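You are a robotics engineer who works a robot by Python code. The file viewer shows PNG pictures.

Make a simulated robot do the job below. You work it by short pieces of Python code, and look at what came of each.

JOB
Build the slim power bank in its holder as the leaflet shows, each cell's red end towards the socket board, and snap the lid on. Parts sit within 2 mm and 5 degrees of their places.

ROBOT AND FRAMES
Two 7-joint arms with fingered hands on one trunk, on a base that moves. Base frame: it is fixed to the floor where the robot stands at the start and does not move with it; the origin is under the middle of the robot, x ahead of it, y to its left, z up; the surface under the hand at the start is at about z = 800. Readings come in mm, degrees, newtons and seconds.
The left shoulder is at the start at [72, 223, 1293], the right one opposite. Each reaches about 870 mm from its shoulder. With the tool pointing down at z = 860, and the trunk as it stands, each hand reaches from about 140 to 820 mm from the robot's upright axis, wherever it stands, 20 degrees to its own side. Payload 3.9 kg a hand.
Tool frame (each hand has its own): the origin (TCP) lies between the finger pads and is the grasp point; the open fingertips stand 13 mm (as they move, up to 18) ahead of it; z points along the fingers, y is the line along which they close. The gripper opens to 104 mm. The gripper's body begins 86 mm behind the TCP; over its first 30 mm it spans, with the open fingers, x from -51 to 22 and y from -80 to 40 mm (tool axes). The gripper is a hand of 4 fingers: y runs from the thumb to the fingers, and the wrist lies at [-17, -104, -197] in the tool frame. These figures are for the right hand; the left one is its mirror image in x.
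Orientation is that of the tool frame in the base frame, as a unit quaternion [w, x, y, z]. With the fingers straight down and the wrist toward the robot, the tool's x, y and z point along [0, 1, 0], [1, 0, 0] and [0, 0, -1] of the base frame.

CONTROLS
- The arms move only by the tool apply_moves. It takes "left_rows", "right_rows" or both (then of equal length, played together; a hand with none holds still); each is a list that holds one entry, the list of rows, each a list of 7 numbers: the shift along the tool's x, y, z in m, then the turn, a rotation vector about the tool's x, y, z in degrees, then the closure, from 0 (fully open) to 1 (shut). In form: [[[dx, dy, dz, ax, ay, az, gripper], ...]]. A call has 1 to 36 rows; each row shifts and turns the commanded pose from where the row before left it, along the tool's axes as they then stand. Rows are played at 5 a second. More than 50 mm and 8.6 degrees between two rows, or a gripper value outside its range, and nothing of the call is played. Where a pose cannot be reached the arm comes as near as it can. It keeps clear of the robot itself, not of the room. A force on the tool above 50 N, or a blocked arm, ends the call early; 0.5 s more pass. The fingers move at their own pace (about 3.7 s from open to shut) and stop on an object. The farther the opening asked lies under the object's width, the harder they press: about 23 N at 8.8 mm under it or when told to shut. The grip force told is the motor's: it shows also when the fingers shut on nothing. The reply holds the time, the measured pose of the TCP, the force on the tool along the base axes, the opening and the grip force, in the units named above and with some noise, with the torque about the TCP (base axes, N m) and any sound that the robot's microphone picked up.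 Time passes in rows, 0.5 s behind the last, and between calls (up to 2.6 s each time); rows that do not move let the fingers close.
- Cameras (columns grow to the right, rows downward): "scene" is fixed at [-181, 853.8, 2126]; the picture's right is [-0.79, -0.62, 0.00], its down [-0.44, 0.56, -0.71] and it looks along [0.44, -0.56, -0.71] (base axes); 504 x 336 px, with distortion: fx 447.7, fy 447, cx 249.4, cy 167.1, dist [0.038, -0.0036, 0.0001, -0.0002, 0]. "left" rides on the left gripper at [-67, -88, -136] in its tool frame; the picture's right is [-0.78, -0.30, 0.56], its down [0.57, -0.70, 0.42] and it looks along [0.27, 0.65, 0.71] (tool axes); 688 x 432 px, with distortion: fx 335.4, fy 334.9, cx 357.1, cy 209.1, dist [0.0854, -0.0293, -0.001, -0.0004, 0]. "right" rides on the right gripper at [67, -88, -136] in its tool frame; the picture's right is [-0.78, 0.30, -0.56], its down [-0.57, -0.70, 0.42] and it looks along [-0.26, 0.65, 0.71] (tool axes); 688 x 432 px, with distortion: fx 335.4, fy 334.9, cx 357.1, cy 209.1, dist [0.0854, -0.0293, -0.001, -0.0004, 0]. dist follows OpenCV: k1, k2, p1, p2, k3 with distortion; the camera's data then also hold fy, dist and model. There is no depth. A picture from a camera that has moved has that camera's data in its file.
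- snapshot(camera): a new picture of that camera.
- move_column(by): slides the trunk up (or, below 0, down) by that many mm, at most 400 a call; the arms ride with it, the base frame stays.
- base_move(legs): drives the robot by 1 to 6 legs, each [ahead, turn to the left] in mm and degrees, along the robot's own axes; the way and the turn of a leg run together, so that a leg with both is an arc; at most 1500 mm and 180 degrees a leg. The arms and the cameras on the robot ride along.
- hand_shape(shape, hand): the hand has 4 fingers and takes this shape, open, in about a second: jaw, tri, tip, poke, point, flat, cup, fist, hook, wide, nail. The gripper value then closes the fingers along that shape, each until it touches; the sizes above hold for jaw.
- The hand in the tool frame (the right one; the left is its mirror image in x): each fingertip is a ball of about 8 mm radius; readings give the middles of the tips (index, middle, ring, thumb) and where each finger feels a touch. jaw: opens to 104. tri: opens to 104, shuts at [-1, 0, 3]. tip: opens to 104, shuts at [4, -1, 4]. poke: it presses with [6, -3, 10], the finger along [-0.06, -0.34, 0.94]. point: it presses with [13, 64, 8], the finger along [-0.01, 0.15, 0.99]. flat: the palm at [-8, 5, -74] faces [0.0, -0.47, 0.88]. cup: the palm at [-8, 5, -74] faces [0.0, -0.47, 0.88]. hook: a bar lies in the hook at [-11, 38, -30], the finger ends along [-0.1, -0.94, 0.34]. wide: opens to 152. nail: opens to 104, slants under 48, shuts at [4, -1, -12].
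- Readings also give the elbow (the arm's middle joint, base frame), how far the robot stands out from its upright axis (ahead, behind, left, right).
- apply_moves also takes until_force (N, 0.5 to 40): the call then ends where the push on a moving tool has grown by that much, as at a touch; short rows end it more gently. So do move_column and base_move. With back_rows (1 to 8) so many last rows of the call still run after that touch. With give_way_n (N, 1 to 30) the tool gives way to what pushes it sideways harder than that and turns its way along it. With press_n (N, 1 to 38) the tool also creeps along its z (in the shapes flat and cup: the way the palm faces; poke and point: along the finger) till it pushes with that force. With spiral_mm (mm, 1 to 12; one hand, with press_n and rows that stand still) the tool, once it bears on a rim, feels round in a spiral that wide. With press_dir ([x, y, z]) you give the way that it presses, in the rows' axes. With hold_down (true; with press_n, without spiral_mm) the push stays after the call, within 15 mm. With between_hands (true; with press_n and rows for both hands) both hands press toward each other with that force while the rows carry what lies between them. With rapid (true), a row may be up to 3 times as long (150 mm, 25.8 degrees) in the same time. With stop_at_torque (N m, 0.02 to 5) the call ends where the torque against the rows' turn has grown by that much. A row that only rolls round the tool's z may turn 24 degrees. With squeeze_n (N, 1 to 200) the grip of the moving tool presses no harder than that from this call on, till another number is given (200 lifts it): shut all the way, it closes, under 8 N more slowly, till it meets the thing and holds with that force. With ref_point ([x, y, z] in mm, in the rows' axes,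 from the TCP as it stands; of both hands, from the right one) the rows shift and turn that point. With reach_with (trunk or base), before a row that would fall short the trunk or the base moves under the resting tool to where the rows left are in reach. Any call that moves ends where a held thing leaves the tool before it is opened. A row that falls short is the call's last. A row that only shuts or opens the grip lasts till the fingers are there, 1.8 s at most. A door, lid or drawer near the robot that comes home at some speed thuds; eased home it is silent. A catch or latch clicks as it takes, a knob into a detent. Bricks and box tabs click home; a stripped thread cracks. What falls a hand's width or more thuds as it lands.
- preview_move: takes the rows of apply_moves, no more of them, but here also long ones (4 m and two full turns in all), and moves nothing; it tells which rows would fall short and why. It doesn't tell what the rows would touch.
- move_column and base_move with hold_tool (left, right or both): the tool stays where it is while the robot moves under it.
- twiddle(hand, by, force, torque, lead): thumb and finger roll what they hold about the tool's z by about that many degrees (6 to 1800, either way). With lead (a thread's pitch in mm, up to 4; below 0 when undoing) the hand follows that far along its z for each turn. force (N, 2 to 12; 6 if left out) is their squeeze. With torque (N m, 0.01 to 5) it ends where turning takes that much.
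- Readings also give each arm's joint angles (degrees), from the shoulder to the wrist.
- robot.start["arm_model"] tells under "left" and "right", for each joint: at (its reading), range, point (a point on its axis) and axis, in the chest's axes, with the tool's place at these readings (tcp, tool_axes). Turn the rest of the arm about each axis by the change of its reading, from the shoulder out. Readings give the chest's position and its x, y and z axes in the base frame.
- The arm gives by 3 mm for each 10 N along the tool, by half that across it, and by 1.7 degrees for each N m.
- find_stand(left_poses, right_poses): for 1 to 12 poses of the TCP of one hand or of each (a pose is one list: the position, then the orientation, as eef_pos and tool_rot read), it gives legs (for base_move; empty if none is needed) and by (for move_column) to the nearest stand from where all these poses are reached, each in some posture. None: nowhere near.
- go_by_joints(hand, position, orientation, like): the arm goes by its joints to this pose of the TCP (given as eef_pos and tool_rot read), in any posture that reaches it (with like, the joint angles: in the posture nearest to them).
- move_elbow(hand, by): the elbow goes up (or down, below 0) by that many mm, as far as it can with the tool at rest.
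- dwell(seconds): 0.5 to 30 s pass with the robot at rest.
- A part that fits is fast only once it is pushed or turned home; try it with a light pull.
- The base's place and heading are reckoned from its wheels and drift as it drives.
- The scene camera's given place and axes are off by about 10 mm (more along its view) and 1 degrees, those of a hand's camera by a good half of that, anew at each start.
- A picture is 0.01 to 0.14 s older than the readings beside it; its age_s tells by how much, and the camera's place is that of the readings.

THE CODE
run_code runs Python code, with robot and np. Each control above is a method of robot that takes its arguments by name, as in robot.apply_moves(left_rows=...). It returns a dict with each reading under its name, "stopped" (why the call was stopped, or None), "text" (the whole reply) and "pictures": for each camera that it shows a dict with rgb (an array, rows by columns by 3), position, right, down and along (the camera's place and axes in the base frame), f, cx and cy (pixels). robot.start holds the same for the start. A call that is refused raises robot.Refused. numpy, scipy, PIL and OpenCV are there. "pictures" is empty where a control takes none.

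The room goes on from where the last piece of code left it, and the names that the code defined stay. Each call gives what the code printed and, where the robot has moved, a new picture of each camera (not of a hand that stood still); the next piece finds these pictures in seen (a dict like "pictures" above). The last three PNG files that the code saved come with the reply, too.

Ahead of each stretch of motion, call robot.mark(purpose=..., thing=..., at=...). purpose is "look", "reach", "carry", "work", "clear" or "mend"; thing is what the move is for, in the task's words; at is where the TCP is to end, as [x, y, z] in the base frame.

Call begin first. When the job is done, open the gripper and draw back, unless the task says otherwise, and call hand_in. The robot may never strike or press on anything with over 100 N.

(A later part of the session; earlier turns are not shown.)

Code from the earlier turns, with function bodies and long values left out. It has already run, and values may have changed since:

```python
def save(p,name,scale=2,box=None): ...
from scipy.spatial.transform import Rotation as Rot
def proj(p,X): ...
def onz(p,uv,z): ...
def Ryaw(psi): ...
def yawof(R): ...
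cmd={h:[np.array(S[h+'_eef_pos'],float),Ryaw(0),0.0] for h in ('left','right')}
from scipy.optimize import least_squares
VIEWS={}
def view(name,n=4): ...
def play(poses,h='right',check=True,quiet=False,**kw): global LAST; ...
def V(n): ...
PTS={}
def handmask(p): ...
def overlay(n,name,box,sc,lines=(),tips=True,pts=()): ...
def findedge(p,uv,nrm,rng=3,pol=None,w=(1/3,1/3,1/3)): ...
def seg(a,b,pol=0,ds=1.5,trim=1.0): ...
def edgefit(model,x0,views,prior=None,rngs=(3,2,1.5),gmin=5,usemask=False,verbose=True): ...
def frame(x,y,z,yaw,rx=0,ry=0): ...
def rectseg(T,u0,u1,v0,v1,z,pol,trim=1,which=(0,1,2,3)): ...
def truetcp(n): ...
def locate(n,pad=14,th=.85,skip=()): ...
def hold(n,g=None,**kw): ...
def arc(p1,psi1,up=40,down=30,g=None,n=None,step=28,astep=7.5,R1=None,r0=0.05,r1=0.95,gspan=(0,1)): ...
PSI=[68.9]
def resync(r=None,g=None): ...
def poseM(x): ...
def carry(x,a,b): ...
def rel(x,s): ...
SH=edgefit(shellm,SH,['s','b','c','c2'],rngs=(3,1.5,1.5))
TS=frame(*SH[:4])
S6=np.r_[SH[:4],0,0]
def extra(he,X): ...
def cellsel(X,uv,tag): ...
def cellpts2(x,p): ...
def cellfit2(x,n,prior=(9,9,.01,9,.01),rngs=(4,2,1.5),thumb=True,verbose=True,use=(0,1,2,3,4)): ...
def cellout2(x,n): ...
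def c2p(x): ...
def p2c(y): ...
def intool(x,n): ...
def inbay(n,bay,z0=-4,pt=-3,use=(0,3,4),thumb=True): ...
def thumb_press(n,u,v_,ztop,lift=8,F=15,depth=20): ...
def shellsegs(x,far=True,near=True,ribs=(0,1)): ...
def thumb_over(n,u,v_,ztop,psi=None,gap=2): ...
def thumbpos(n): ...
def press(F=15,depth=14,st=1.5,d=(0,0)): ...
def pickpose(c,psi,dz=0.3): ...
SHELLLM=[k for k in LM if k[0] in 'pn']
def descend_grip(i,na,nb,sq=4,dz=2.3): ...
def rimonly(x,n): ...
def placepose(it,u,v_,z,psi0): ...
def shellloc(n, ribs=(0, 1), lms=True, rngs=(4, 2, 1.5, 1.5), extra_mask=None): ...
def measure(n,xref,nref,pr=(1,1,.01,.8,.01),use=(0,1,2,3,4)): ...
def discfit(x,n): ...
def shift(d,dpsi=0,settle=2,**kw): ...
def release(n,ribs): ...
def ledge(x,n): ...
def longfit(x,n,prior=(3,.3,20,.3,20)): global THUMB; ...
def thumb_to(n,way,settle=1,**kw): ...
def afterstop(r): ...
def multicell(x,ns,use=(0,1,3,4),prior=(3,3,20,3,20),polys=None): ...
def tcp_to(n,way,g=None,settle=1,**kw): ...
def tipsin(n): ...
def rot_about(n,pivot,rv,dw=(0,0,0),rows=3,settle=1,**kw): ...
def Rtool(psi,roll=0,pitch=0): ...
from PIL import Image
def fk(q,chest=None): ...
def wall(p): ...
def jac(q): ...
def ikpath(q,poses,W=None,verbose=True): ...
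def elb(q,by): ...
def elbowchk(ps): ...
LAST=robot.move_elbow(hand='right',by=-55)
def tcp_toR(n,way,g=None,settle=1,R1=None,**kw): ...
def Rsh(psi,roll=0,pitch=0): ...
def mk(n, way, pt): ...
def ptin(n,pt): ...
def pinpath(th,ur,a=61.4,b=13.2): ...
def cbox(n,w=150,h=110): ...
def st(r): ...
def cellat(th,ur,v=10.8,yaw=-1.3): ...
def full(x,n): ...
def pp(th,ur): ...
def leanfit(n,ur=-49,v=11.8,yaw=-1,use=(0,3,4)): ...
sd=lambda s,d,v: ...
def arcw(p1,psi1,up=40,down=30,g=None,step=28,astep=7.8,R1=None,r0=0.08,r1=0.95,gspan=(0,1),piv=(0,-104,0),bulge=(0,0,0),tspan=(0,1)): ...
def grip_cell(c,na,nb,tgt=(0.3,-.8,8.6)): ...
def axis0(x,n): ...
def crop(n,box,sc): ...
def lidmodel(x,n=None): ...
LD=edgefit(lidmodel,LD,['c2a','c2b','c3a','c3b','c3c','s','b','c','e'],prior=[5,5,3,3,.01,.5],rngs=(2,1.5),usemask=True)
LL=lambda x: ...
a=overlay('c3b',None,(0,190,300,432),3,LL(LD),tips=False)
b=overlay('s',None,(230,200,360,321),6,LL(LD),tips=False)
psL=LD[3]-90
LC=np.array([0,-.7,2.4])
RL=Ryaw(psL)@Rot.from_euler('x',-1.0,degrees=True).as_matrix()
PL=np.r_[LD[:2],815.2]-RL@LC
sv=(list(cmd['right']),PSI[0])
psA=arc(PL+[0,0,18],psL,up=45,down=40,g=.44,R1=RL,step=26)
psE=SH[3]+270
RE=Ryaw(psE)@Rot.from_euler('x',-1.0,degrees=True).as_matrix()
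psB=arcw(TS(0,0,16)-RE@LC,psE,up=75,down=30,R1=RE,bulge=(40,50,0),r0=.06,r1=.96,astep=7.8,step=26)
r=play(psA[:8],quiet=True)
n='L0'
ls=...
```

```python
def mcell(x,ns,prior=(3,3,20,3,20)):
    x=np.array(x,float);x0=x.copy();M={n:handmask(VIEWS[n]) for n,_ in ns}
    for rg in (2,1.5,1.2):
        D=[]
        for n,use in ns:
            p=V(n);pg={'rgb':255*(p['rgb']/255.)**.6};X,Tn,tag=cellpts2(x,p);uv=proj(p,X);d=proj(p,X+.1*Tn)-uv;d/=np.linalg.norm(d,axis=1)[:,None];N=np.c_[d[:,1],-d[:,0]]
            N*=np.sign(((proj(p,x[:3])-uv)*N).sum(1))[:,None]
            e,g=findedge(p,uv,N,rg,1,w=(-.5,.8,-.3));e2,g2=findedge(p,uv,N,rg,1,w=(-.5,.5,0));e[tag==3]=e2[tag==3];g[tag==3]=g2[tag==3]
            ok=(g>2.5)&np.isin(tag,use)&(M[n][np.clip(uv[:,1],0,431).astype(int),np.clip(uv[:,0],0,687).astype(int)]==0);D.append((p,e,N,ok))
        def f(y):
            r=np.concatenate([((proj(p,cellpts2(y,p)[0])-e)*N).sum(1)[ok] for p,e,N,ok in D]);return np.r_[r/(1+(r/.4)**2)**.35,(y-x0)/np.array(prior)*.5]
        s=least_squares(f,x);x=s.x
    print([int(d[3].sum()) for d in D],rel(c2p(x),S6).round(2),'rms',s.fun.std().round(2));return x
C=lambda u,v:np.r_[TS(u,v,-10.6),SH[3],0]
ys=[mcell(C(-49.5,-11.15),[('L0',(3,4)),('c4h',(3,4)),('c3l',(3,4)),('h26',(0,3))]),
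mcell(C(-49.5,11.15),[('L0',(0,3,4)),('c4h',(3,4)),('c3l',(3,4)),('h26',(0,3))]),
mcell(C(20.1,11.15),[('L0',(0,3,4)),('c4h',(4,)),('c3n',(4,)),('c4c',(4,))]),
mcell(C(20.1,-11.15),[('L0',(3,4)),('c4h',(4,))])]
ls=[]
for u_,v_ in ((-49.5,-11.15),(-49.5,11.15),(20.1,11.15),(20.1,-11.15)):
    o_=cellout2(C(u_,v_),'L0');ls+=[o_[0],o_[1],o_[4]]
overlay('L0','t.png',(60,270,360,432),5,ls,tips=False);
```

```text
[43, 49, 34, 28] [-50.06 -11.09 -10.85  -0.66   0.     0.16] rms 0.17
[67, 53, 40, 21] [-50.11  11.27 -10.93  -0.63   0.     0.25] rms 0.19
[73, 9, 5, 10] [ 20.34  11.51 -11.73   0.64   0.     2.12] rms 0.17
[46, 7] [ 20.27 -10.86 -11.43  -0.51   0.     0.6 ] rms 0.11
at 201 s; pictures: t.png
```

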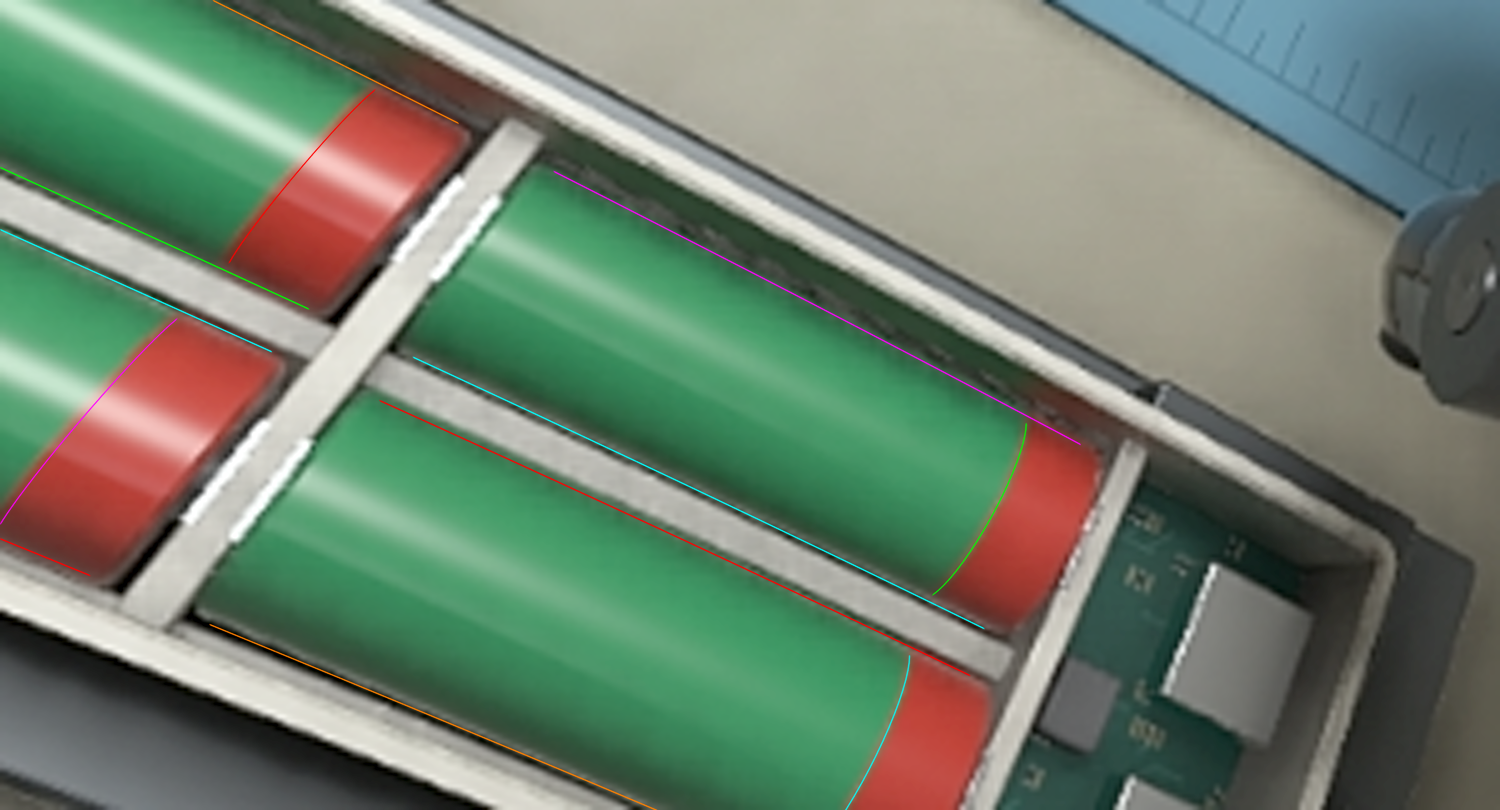

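```python
r=play(psA[8:]+psA[-1:],quiet=True);st(r);PSI[0]=psL
def lid6(x,n=None):
    T=frame(*x[:6]);return rectseg(T,-86.3,86.3,-24.07,24.07,0,1,4)
def lidin(x,n):
    T,R=truetcp(n);Rl,t_=poseM(x);M=R.T@Rl;print('lid in tool',(R.T@(t_-T)).round(2),'axis',M[:,0].round(4),'normal',M[:,2].round(4));return R.T@(t_-T),M
n='L1';view(n,3);locate(n,pad=7,th=.8,skip=SHELLLM)
L6=np.r_[LD[:2],815.2,LD[3],0,0]
x=edgefit(lid6,L6,[n],prior=[3,3,.01,2,.01,.01],rngs=(4,2,1.5),usemask=True);print(x.round(2));lidin(x,n)
y=edgefit(lid6,x,[n],prior=[3,3,5,2,.01,.01],rngs=(2,1.5),usemask=True);print(y.round(2))
overlay(n,'t.png',(150,110,480,400),4,[[s[0],s[1]] for s in lid6(x)],tips=False);
```

```text
203.2 58.5 0.1 None [[10.2, 36.3, 4.3], [-11.4, 35.9, 4.7], [0.4, -37.8, 3.3]] [0.0, 0.8, 0.3] None None
L1 ['lid1', 'L40', 'L53', 'L61'] res [0.2 0.2 0.1 0.2] DV [-0.05 -0.08 -0.  ] [ 0.89 -0.57  0.54]
  tcp [ 552.4  -167.8   838.61] yaw -9.34 z [ 0.0344  0.0004 -0.9994] minus cmd [ 2.1  -1.77  3.  ]
n 264 rms 0.11 sd [0.04 0.03 0.01 0.04 0.01 0.01]
[ 549.55 -165.84  815.2    80.84   -0.     -0.  ]
lid in tool [ 1.33 -3.93 23.3 ] axis [ 1.     -0.0031  0.0059] normal [ 0.006   0.0338 -0.9994]
n 266 rms 0.12 sd [0.08 0.03 0.12 0.04 0.01 0.01]
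[ 549.42 -165.83  815.4    80.83   -0.     -0.  ]
at 203 s; pictures: scene, right, t.png
```

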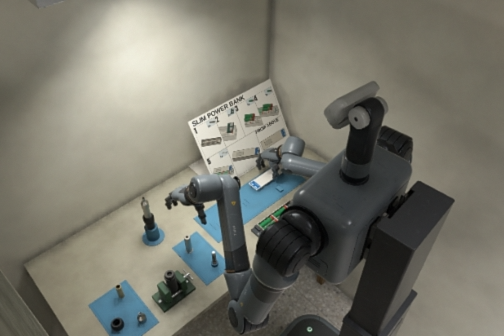

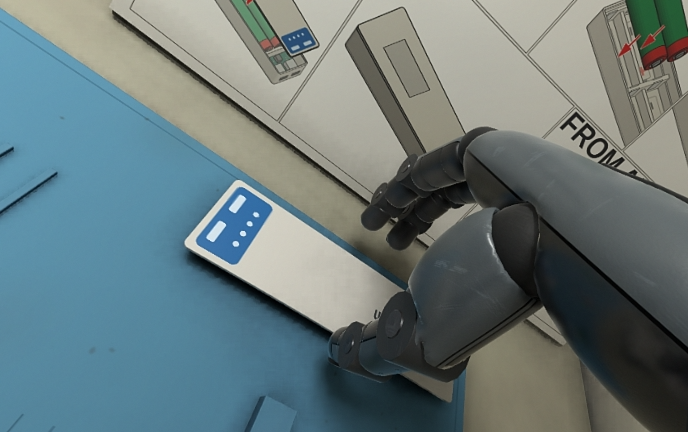

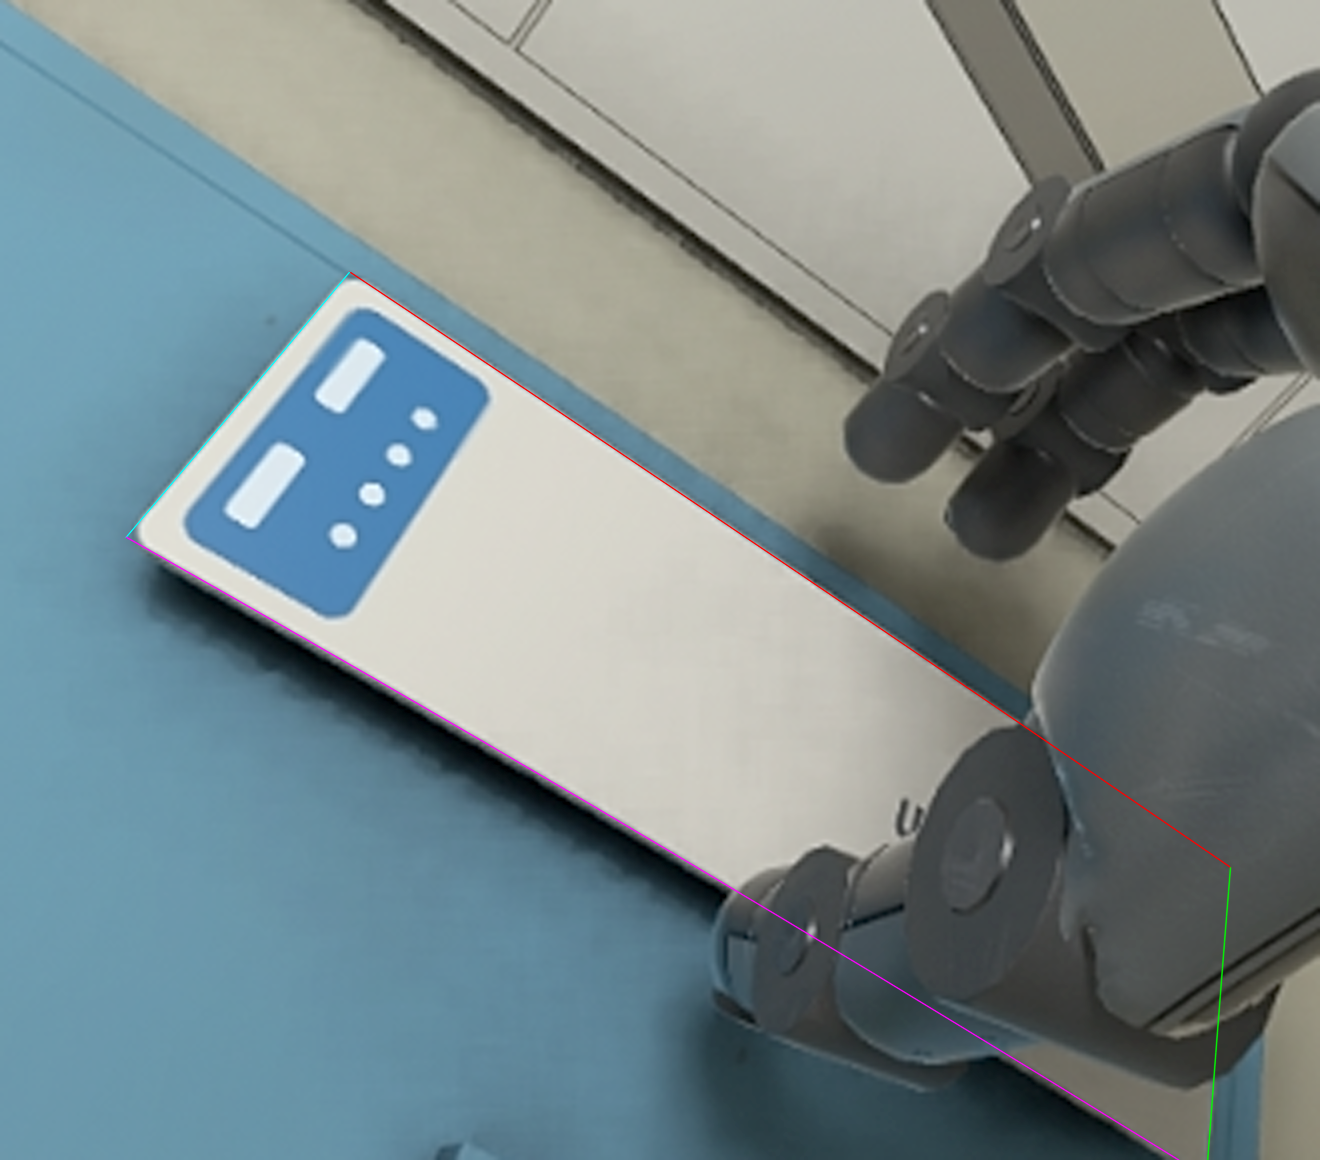

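```python
def mkw(n,way,pt):
    # way: (world point, true R, g) for the tool point pt; position and attitude offsets from view n
    T,R=truetcp(n);p0,R0_=VIEWS[n]['cmd'];dR=R0_@R.T
    return [(np.array(w)-Rw@np.array(pt)+p0-T,dR@Rw,g) for w,Rw,g in way]
L6=x.copy();L6[2]=815.3;W=L6[:3]
ps=mkw('L1',[(W+[.8,0,14],RL,.45),(W+[0,0,7],RL,.47),(W+[0,0,2.5],RL,.48),(W,RL,.48)],LC)
r=play(ps+ps[-1:],quiet=True);st(r)
n='L2';view(n,3);locate(n,pad=7,th=.8,skip=SHELLLM)
x=edgefit(lid6,L6,[n],prior=[3,3,5,2,.01,.01],rngs=(3,2,1.5),usemask=True);print(x.round(2));lidin(x,n)
overlay(n,'t.png',(150,110,480,400),4,[[s[0],s[1]] for s in lid6(x)],tips=False);
```

```text
204.4 54.5 0.2 None [[9.3, 34.9, 4.2], [-11.5, 35.2, 4.4], [-0.7, -36.1, 2.8]] [0.7, 0.0, 0.7] None None
L2 ['lid1', 'L53', 'L61'] res [0.2 0.1 0.1] DV [-0.03 -0.07 -0.01] [ 0.86 -0.68  0.48]
  tcp [ 550.36 -166.32  817.74] yaw -9.39 z [ 0.0269 -0.0057 -0.9996] minus cmd [ 2.27 -2.14  3.03]
n 217 rms 0.1 sd [0.06 0.03 0.08 0.04 0.01 0.01]
[ 549.53 -165.85  815.34   80.85    0.      0.  ]
lid in tool [ 0.33 -0.97  2.37] axis [ 1.     -0.0042 -0.0013] normal [-0.0012  0.0275 -0.9996]
at 204 s; pictures: scene, right, t.png
```

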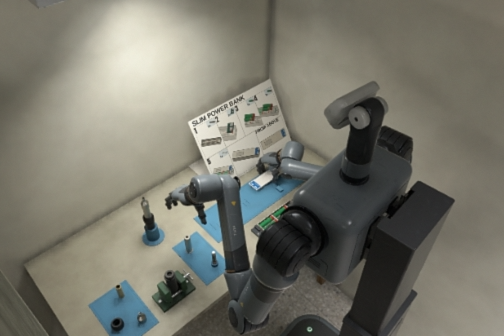

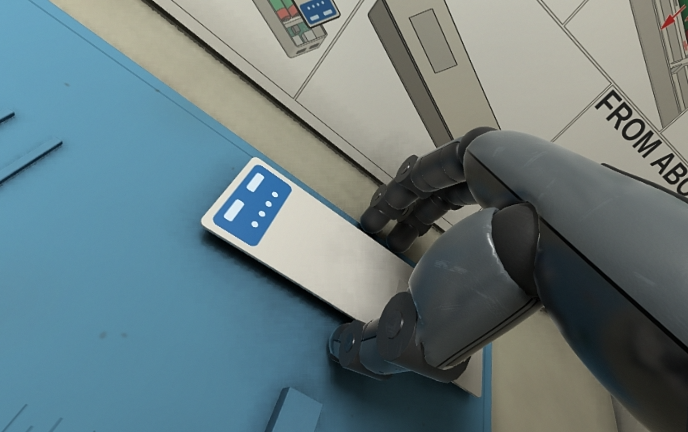

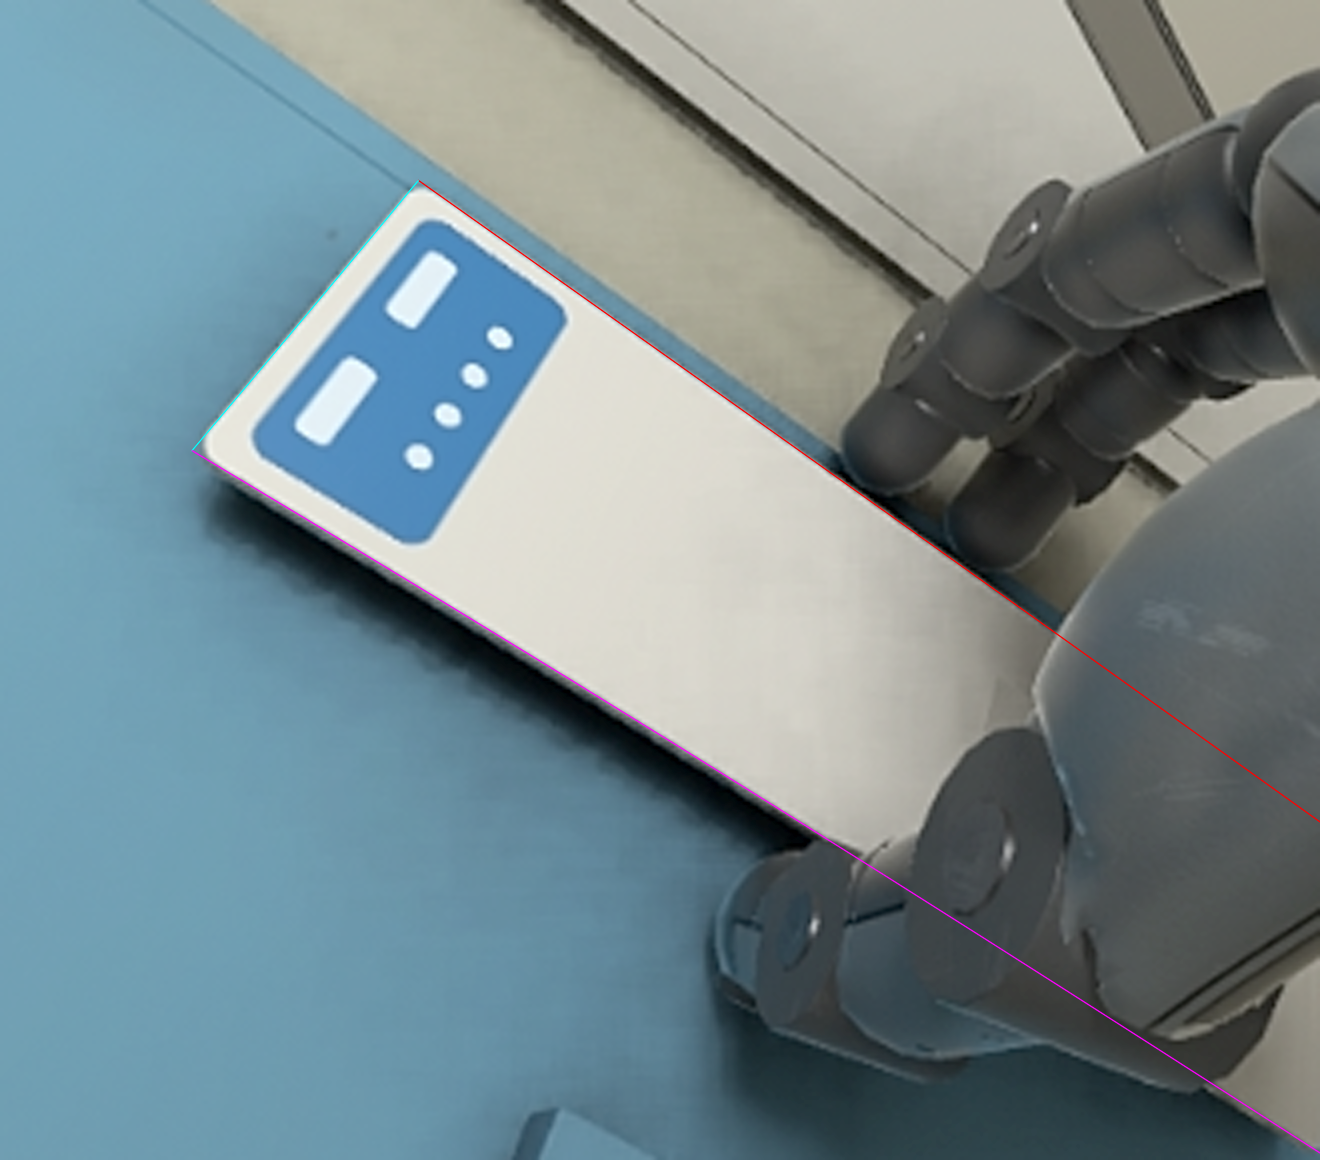

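```python
L6=x.copy()
r=hold(1,1.0,quiet=True,squeeze_n=6);st(r)
if r['right_gripper_force']>3 and r.get('right_touch') and sum(t is not None for t in r['right_touch'])==3:
    robot.mark(purpose='carry',thing='lid (onto the shell)',at=TS(0,0,5).tolist())
    p,R,g=cmd['right'];r=play([(p+[0,0,3],R,g),(p+[0,0,8],R,g)],quiet=True);st(r)
n='L3';view(n,3);locate(n,pad=7,th=.8,skip=list(SHELLLM)+['lid1','lid3'])
x=edgefit(lid6,carry(L6,'L2',n),[n],prior=[3,3,3,2,1,3],rngs=(4,2,1.5),usemask=True);print(x.round(2));lidin(x,n)
overlay(n,'t.png',(150,110,480,400),4,[[s[0],s[1]] for s in lid6(x)],tips=False);
```

```text
205.7 43.6 5.9 [[8.7, 22.7, 4.2], [-10.4, 23.1, 4.0], None, [-0.4, -24.8, 3.2]] [[9.5, 29.1, 3.7], [-11.2, 29.7, 3.8], [-0.1, -31.9, 2.9]] [-0.3, 0.4, 0.2] None None
206.6 43.6 6.0 [[8.7, 23.5, 4.4], [-10.2, 23.1, 3.8], None, [-0.7, -24.8, 2.7]] [[9.5, 29.1, 3.7], [-11.2, 29.7, 3.8], [-0.1, -31.9, 2.9]] [0.9, -0.1, -1.2] None None
L3 ['L53', 'L61'] res [0.2 0. ] DV [-0.02 -0.09 -0.04] [ 0.33 -0.71  0.59]
  tcp [ 551.64 -165.59  824.56] yaw -9.36 z [ 0.0282 -0.007  -0.9996] minus cmd [ 3.55 -1.41  1.85]
n 211 rms 0.08 sd [0.21 0.03 0.26 0.13 0.31 0.25]
[ 550.7  -165.42  822.31   80.64    0.07   -0.68]
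lid in tool [ 0.02 -1.02  2.22] axis [ 0.9999  0.0004 -0.0143] normal [-0.0143  0.0301 -0.9994]
at 207 s; pictures: scene, right, t.png
```

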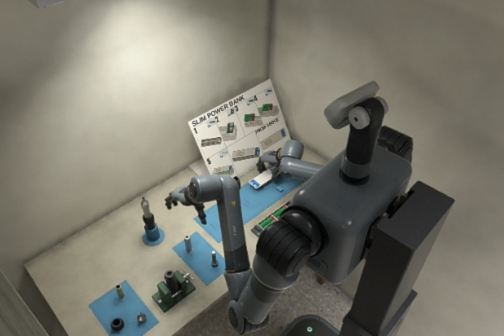

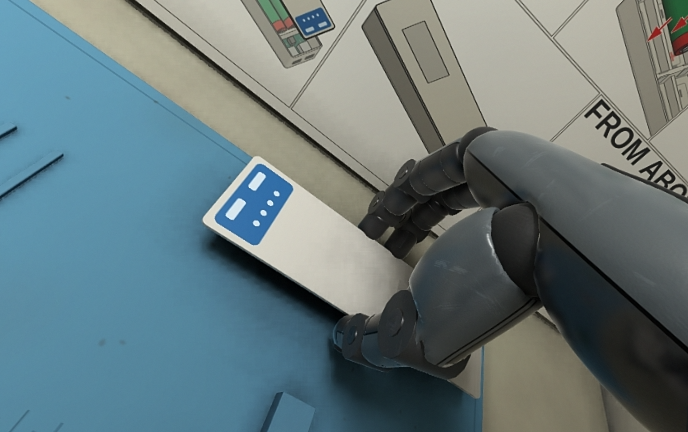

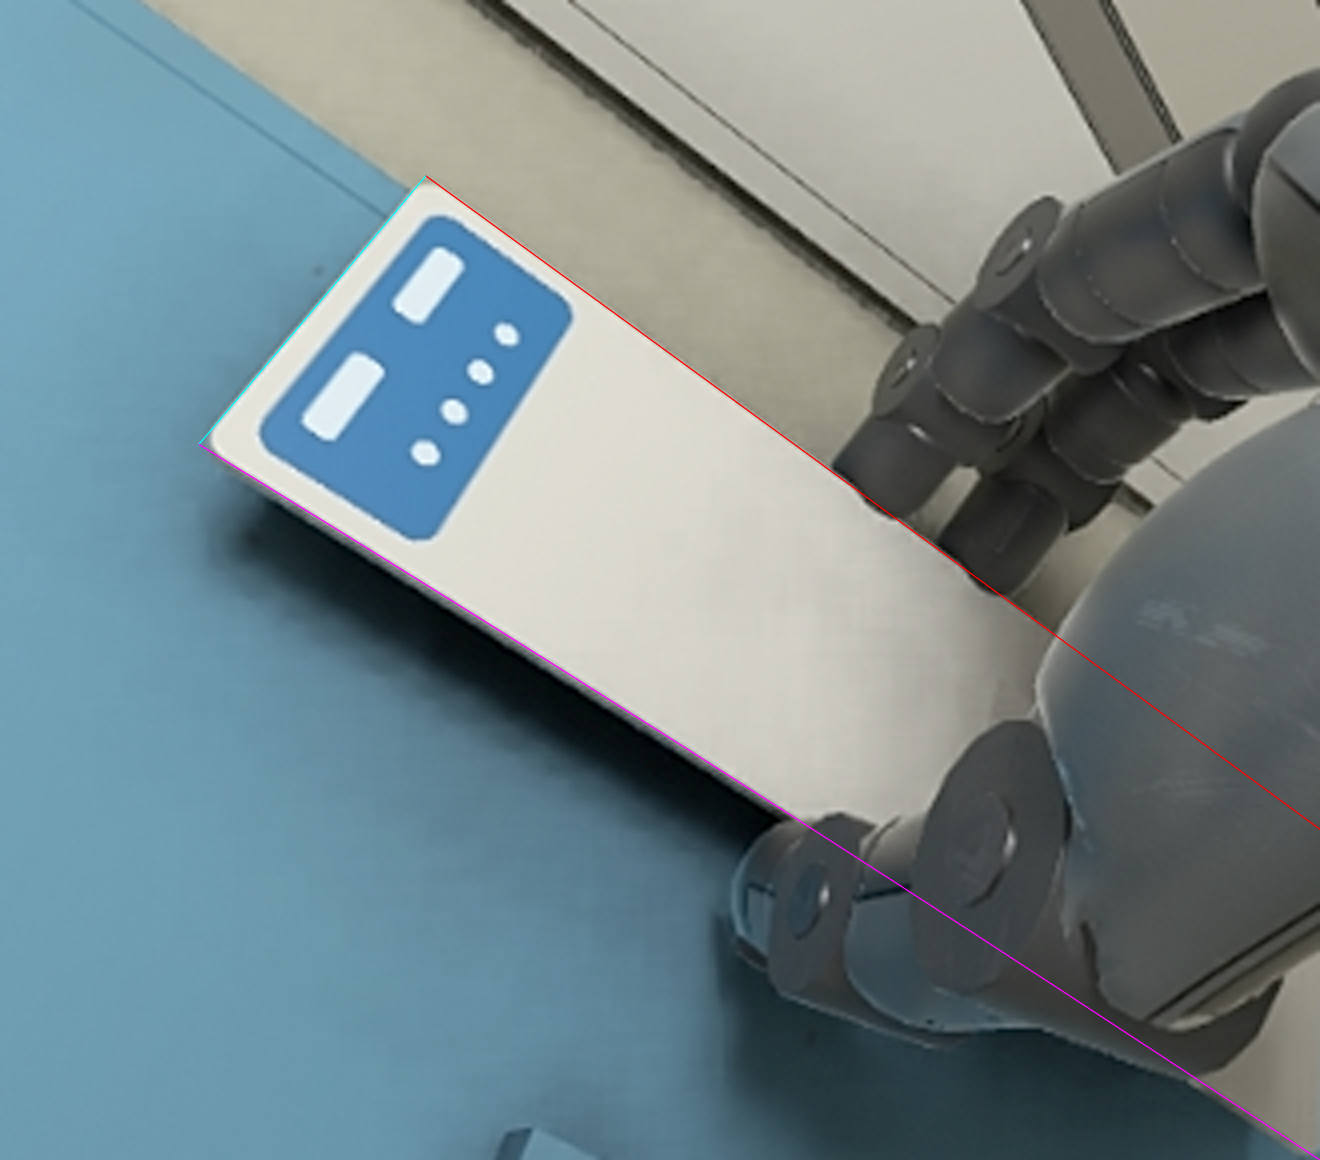

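```python
L3=x.copy();LC,ML=lidin(L3,'L3')
RS=poseM(S6)[0];RE=RS@ML.T;psE=yawof(RE);psE=psE%360;print(psE,S6)
ps=arcw(TS(0,0,24)-RE@LC,psE,up=70,down=22,R1=RE,bulge=(40,50,0),r0=.04,r1=.97,astep=7.8,step=26);print(len(ps))
if elbowchk(ps)>95:
    r=play(ps+ps[-1:],quiet=True);st(r);PSI[0]=psE;print([k for k in r if 'leant' in k],r['right_elbow'])
    if r['stopped']: resync()
    n='L4';view(n,4)
    save(VIEWS[n],'t.png',3,(40,60,480,400))
```

```text
lid in tool [ 0.02 -1.02  2.22] axis [ 0.9999  0.0004 -0.0143] normal [-0.0143  0.0301 -0.9994]
170.82820382229977 [390.66224348 -18.36232359 830.95279589 -99.1933468    0.           0.        ]
30
min wall 118 end q [  35.   45.  -58.  107.   89. -101. -112.]
213.0 43.4 5.9 [[9.4, 22.8, 4.3], [-11.4, 23.3, 4.7], None, [-1.2, -25.4, 3.6]] [[9.3, 28.1, 4.1], [-11.2, 29.7, 3.8], [-1.1, -32.3, 3.2]] [0.2, 0.3, -0.4] None None
[] [260.4, -266.2, 1132.4]
at 213 s; pictures: scene, right, t.png
```

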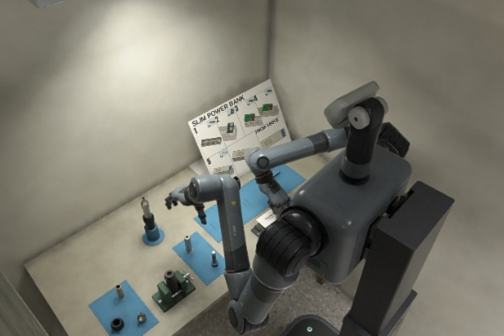

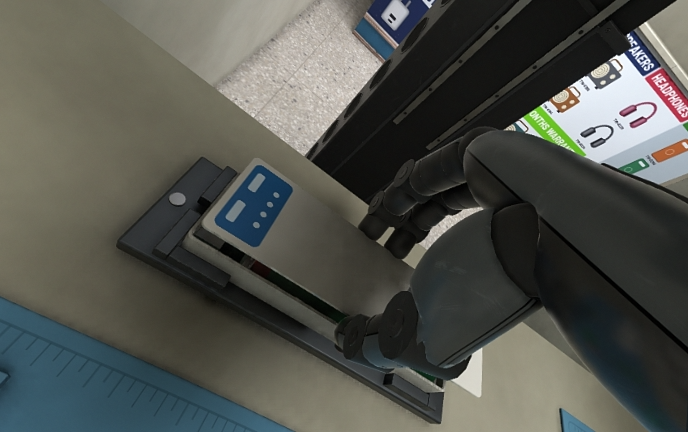

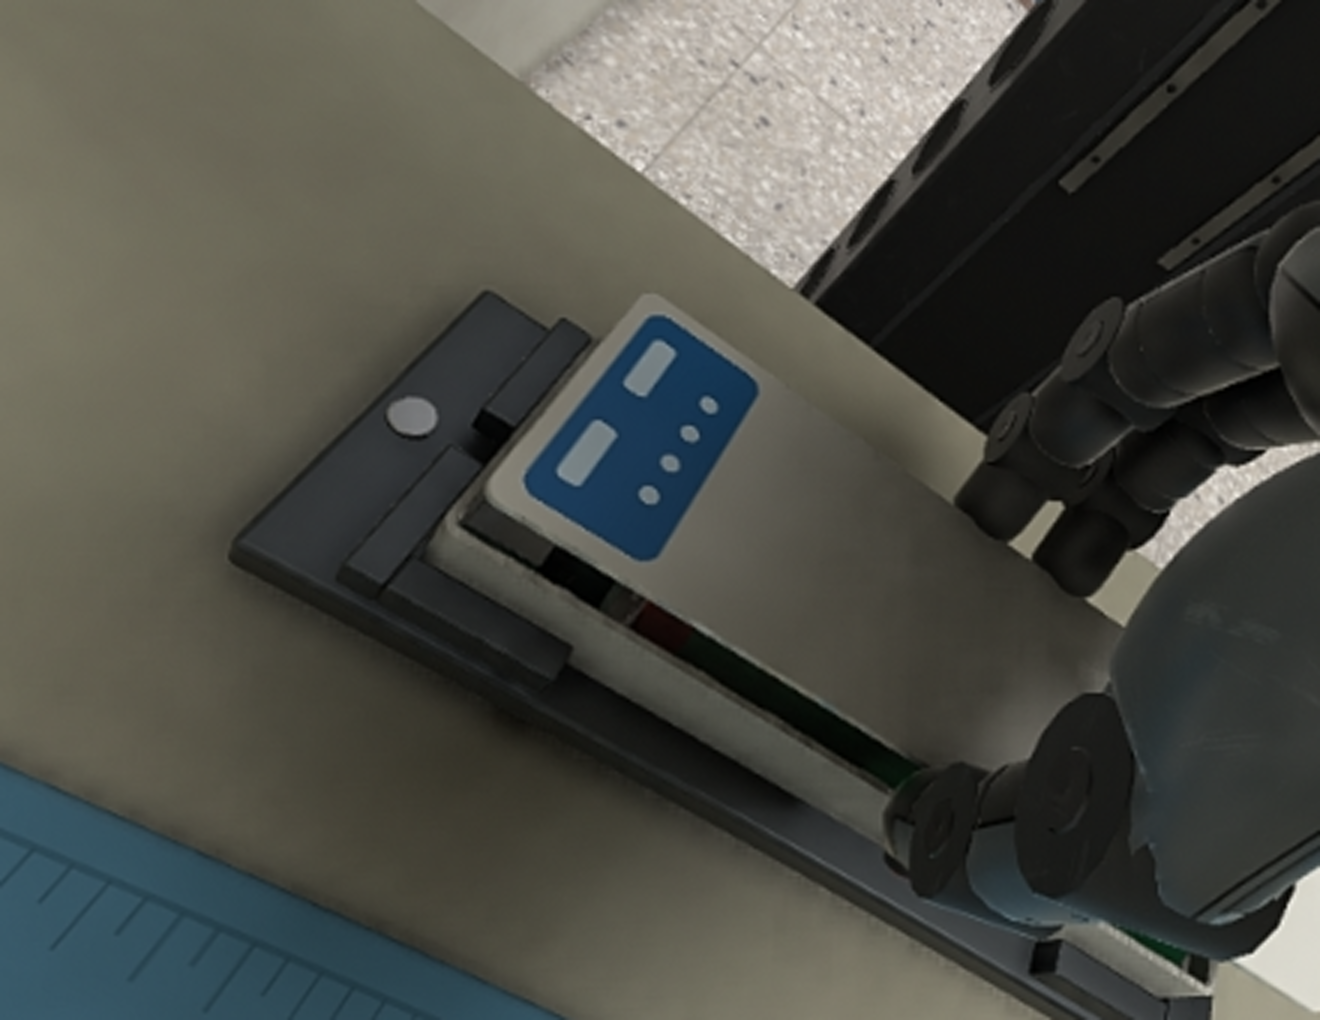

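```python
toS=lambda X:rel(np.r_[X,0,0,0],S6)[:3]
print('s1',toS(PTS['s1']).round(1),'s2',toS(PTS['s2']).round(1))
locate('L4',pad=7,th=.8,skip=list(SHELLLM)+['lid1','lid3'])
px=lambda x,y:(40+(x+.5)/3-.5,60+(y+.5)/3-.5)
for nm,uv,z in (('plate',px(488,290),-21),('plate',px(230,545),-21),('plate',(443,418),-21),('b1',px(565,318),-12),('b1',px(590,338),-12),('b1',px(483,408),-12),('b2',px(455,446),-12),('b2',px(482,465),-12),('b2',px(345,567),-12),('b2',px(378,585),-12),('b3',px(392,585),-12),('b3',px(555,678),-12),('b3',px(572,650),-12)):
    print(nm,toS(onz(V('L4'),uv,SH[2]+z)).round(1))
Image.fromarray(overlay('h24',None,(80,70,400,340),4,[],tips=False)).save('t1.png')
Image.fromarray(overlay('c4h',None,(110,90,460,380),4,[],tips=False)).save('t2.png')
```

```text
s1 [-101.5   -0.1  -20.4] s2 [101.8   0.  -20.5]
L4 ['s2'] res [0.1] DV [0.03 0.02 0.02] [ 0.43 -0.02 -0.23]
  tcp [393.25 -16.06 856.47] yaw 170.28 z [-0.0111  0.0234 -0.9997] minus cmd [ 3.53  2.16 -0.73]
plate [107.6 -31.7 -21. ]
plate [107.9  34.5 -21. ]
plate [-108.8   30.4  -21. ]
b1 [ 92.8 -30.2 -12. ]
b1 [ 86.9 -29.6 -12. ]
b1 [ 93.1  -3.7 -12. ]
b2 [ 92.4   5.4 -12. ]
b2 [ 87.1   5.8 -12. ]
b2 [ 92.7  32.3 -12. ]
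b2 [ 87.4  32.3 -12. ]
b3 [ 85.8  31.3 -12. ]
b3 [ 56.8  31.6 -12. ]
b3 [ 57.   26.1 -12. ]
at 213 s; pictures: t1.png, t2.png
```

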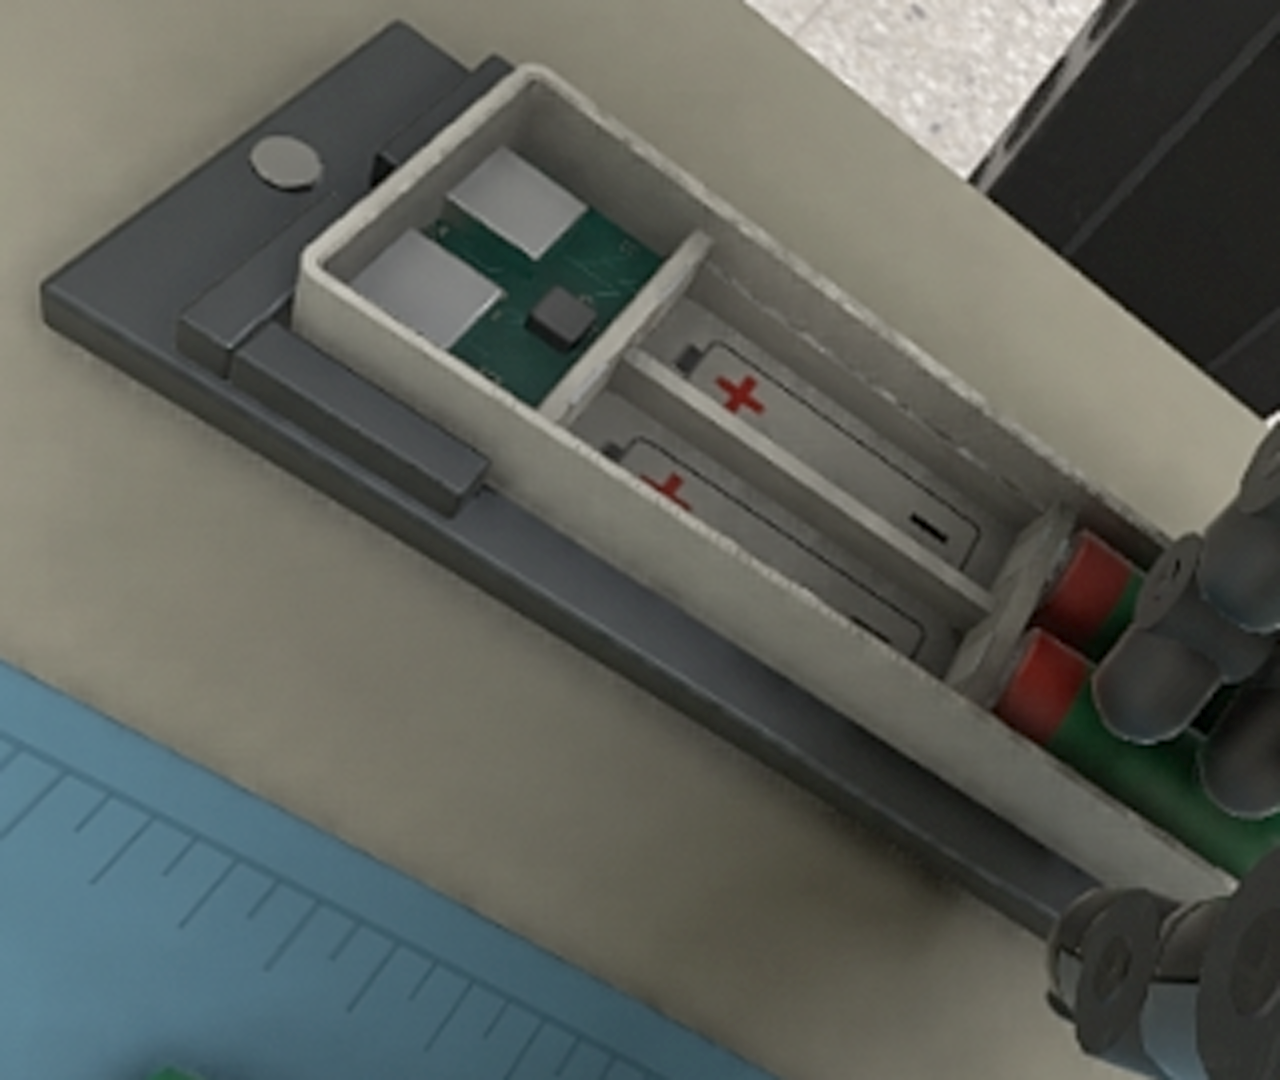

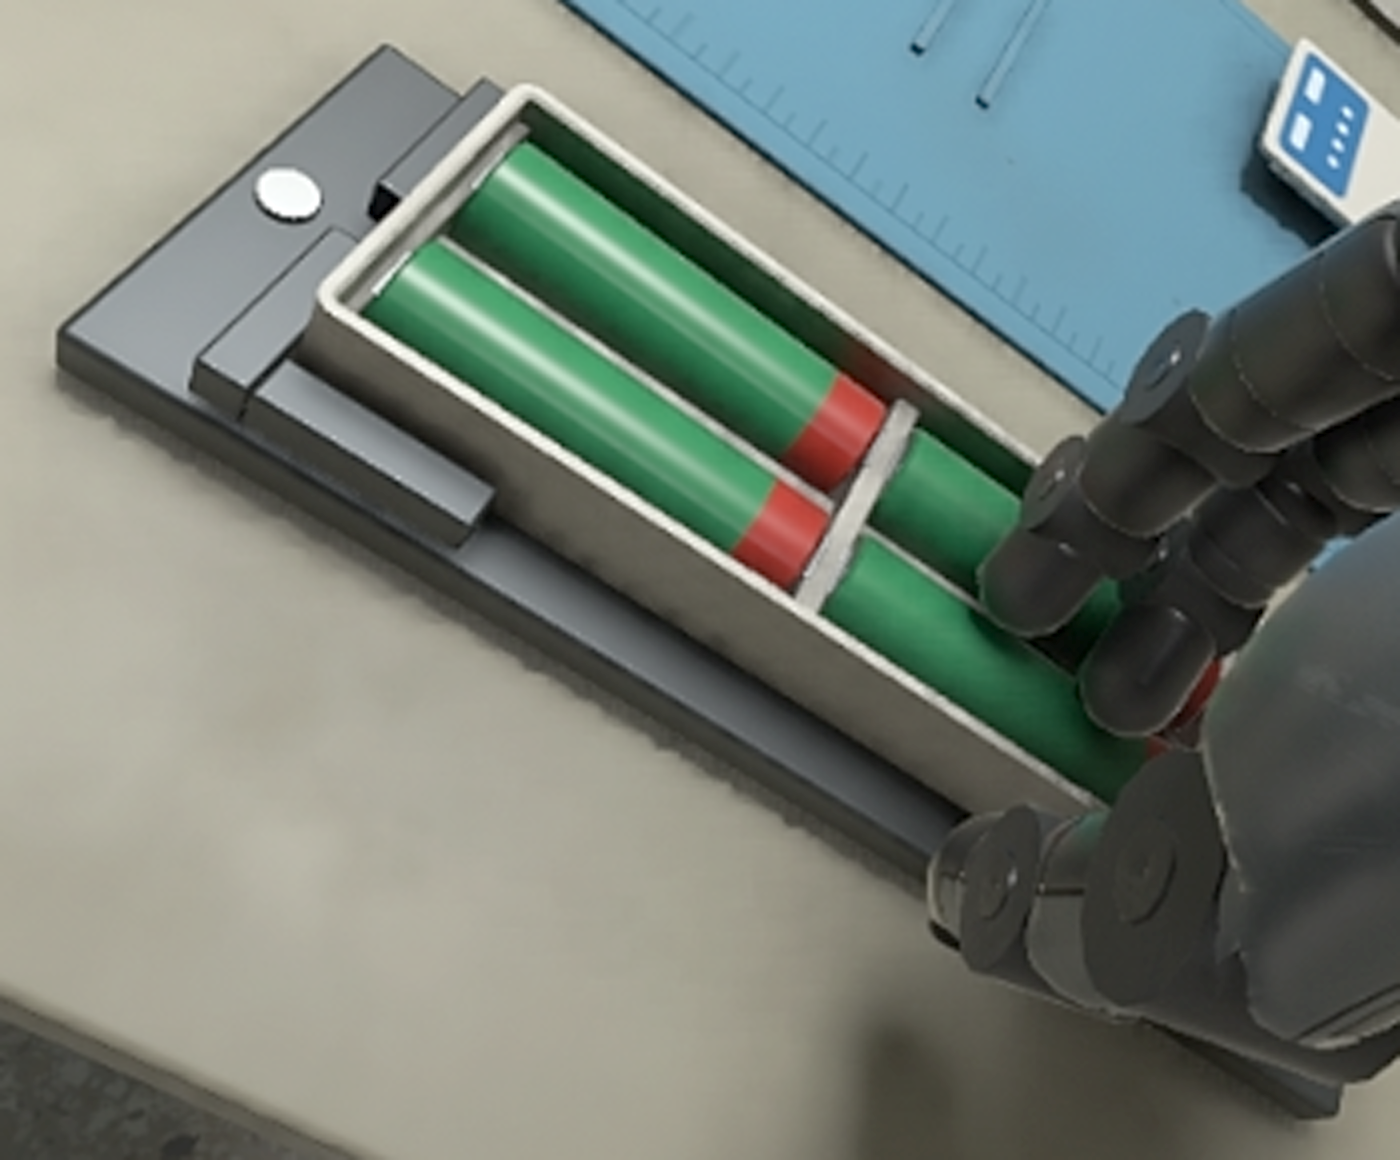

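```python
def holder(x,n):
    T=frame(x[0],x[1],SH[2],x[2],0,0);L,W,zt,zb,Lb,zk=x[3:9]
    sg=1 if toS(V(n)['position'])[1]>0 else -1
    P=lambda u,v,z:T(sg*u,sg*v,z)
    s=[seg(P(L,-W,zt),P(L,W,zt),-1,trim=2),seg(P(97,-W,zt),P(L,-W,zt),-1,trim=1.5),seg(P(L,W,zb),P(-L,W,zb),-1,trim=3),seg(P(L,W,zt),P(-L,W,zt),1,trim=3)]
    return s
HV=['h23','h24','h25','h26','c2v','h18','c4g','c4h','c3m','c4c']
H=edgefit(holder,[SH[0],SH[1],SH[3]+.5,108.5,33,-21.5,-29.5,93,-12],HV,prior=[2,2,2,3,3,3,3,.01,.01],rngs=(4,2,1.5),usemask=True,gmin=3);print(H.round(2),toS(np.r_[H[:2],SH[2]]).round(2))
for n in HV:
    h=edgefit(holder,H,[n],prior=[2,2,2]+[.001]*6,rngs=(2,1.5),usemask=True,gmin=3,verbose=False);print(n,toS(np.r_[h[:2],SH[2]]).round(2),(h[2]-SH[3]).round(2))
overlay('L4','t.png',(100,140,490,432),4,[[s[0],s[1]] for s in holder(H,'L4')+shellsegs(S6,ribs=())[:8]],tips=False);
```

```text
n 3570 rms 0.3 sd [0.01 0.01 0.01 0.02 0.02 0.04 0.06 0.01 0.01]
[390.64 -18.87 -99.22 108.74  33.06 -22.73 -33.26  93.   -12.  ] [0.5  0.06 0.  ]
h23 [ 0.45 -0.51  0.  ] -0.1
h24 [ 0.49 -0.17  0.  ] -0.03
h25 [0.57 0.14 0.  ] -0.08
h26 [0.59 0.06 0.  ] 0.06
c2v [0.18 0.15 0.  ] -0.04
h18 [-0.21 -0.59  0.  ] -0.1
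c4g [0.41 0.07 0.  ] 0.06
c4h [0.52 0.06 0.  ] 0.0
c3m [0.57 0.08 0.  ] -0.07
c4c [0.47 0.62 0.  ] 0.1
at 213 s; pictures: t.png
```

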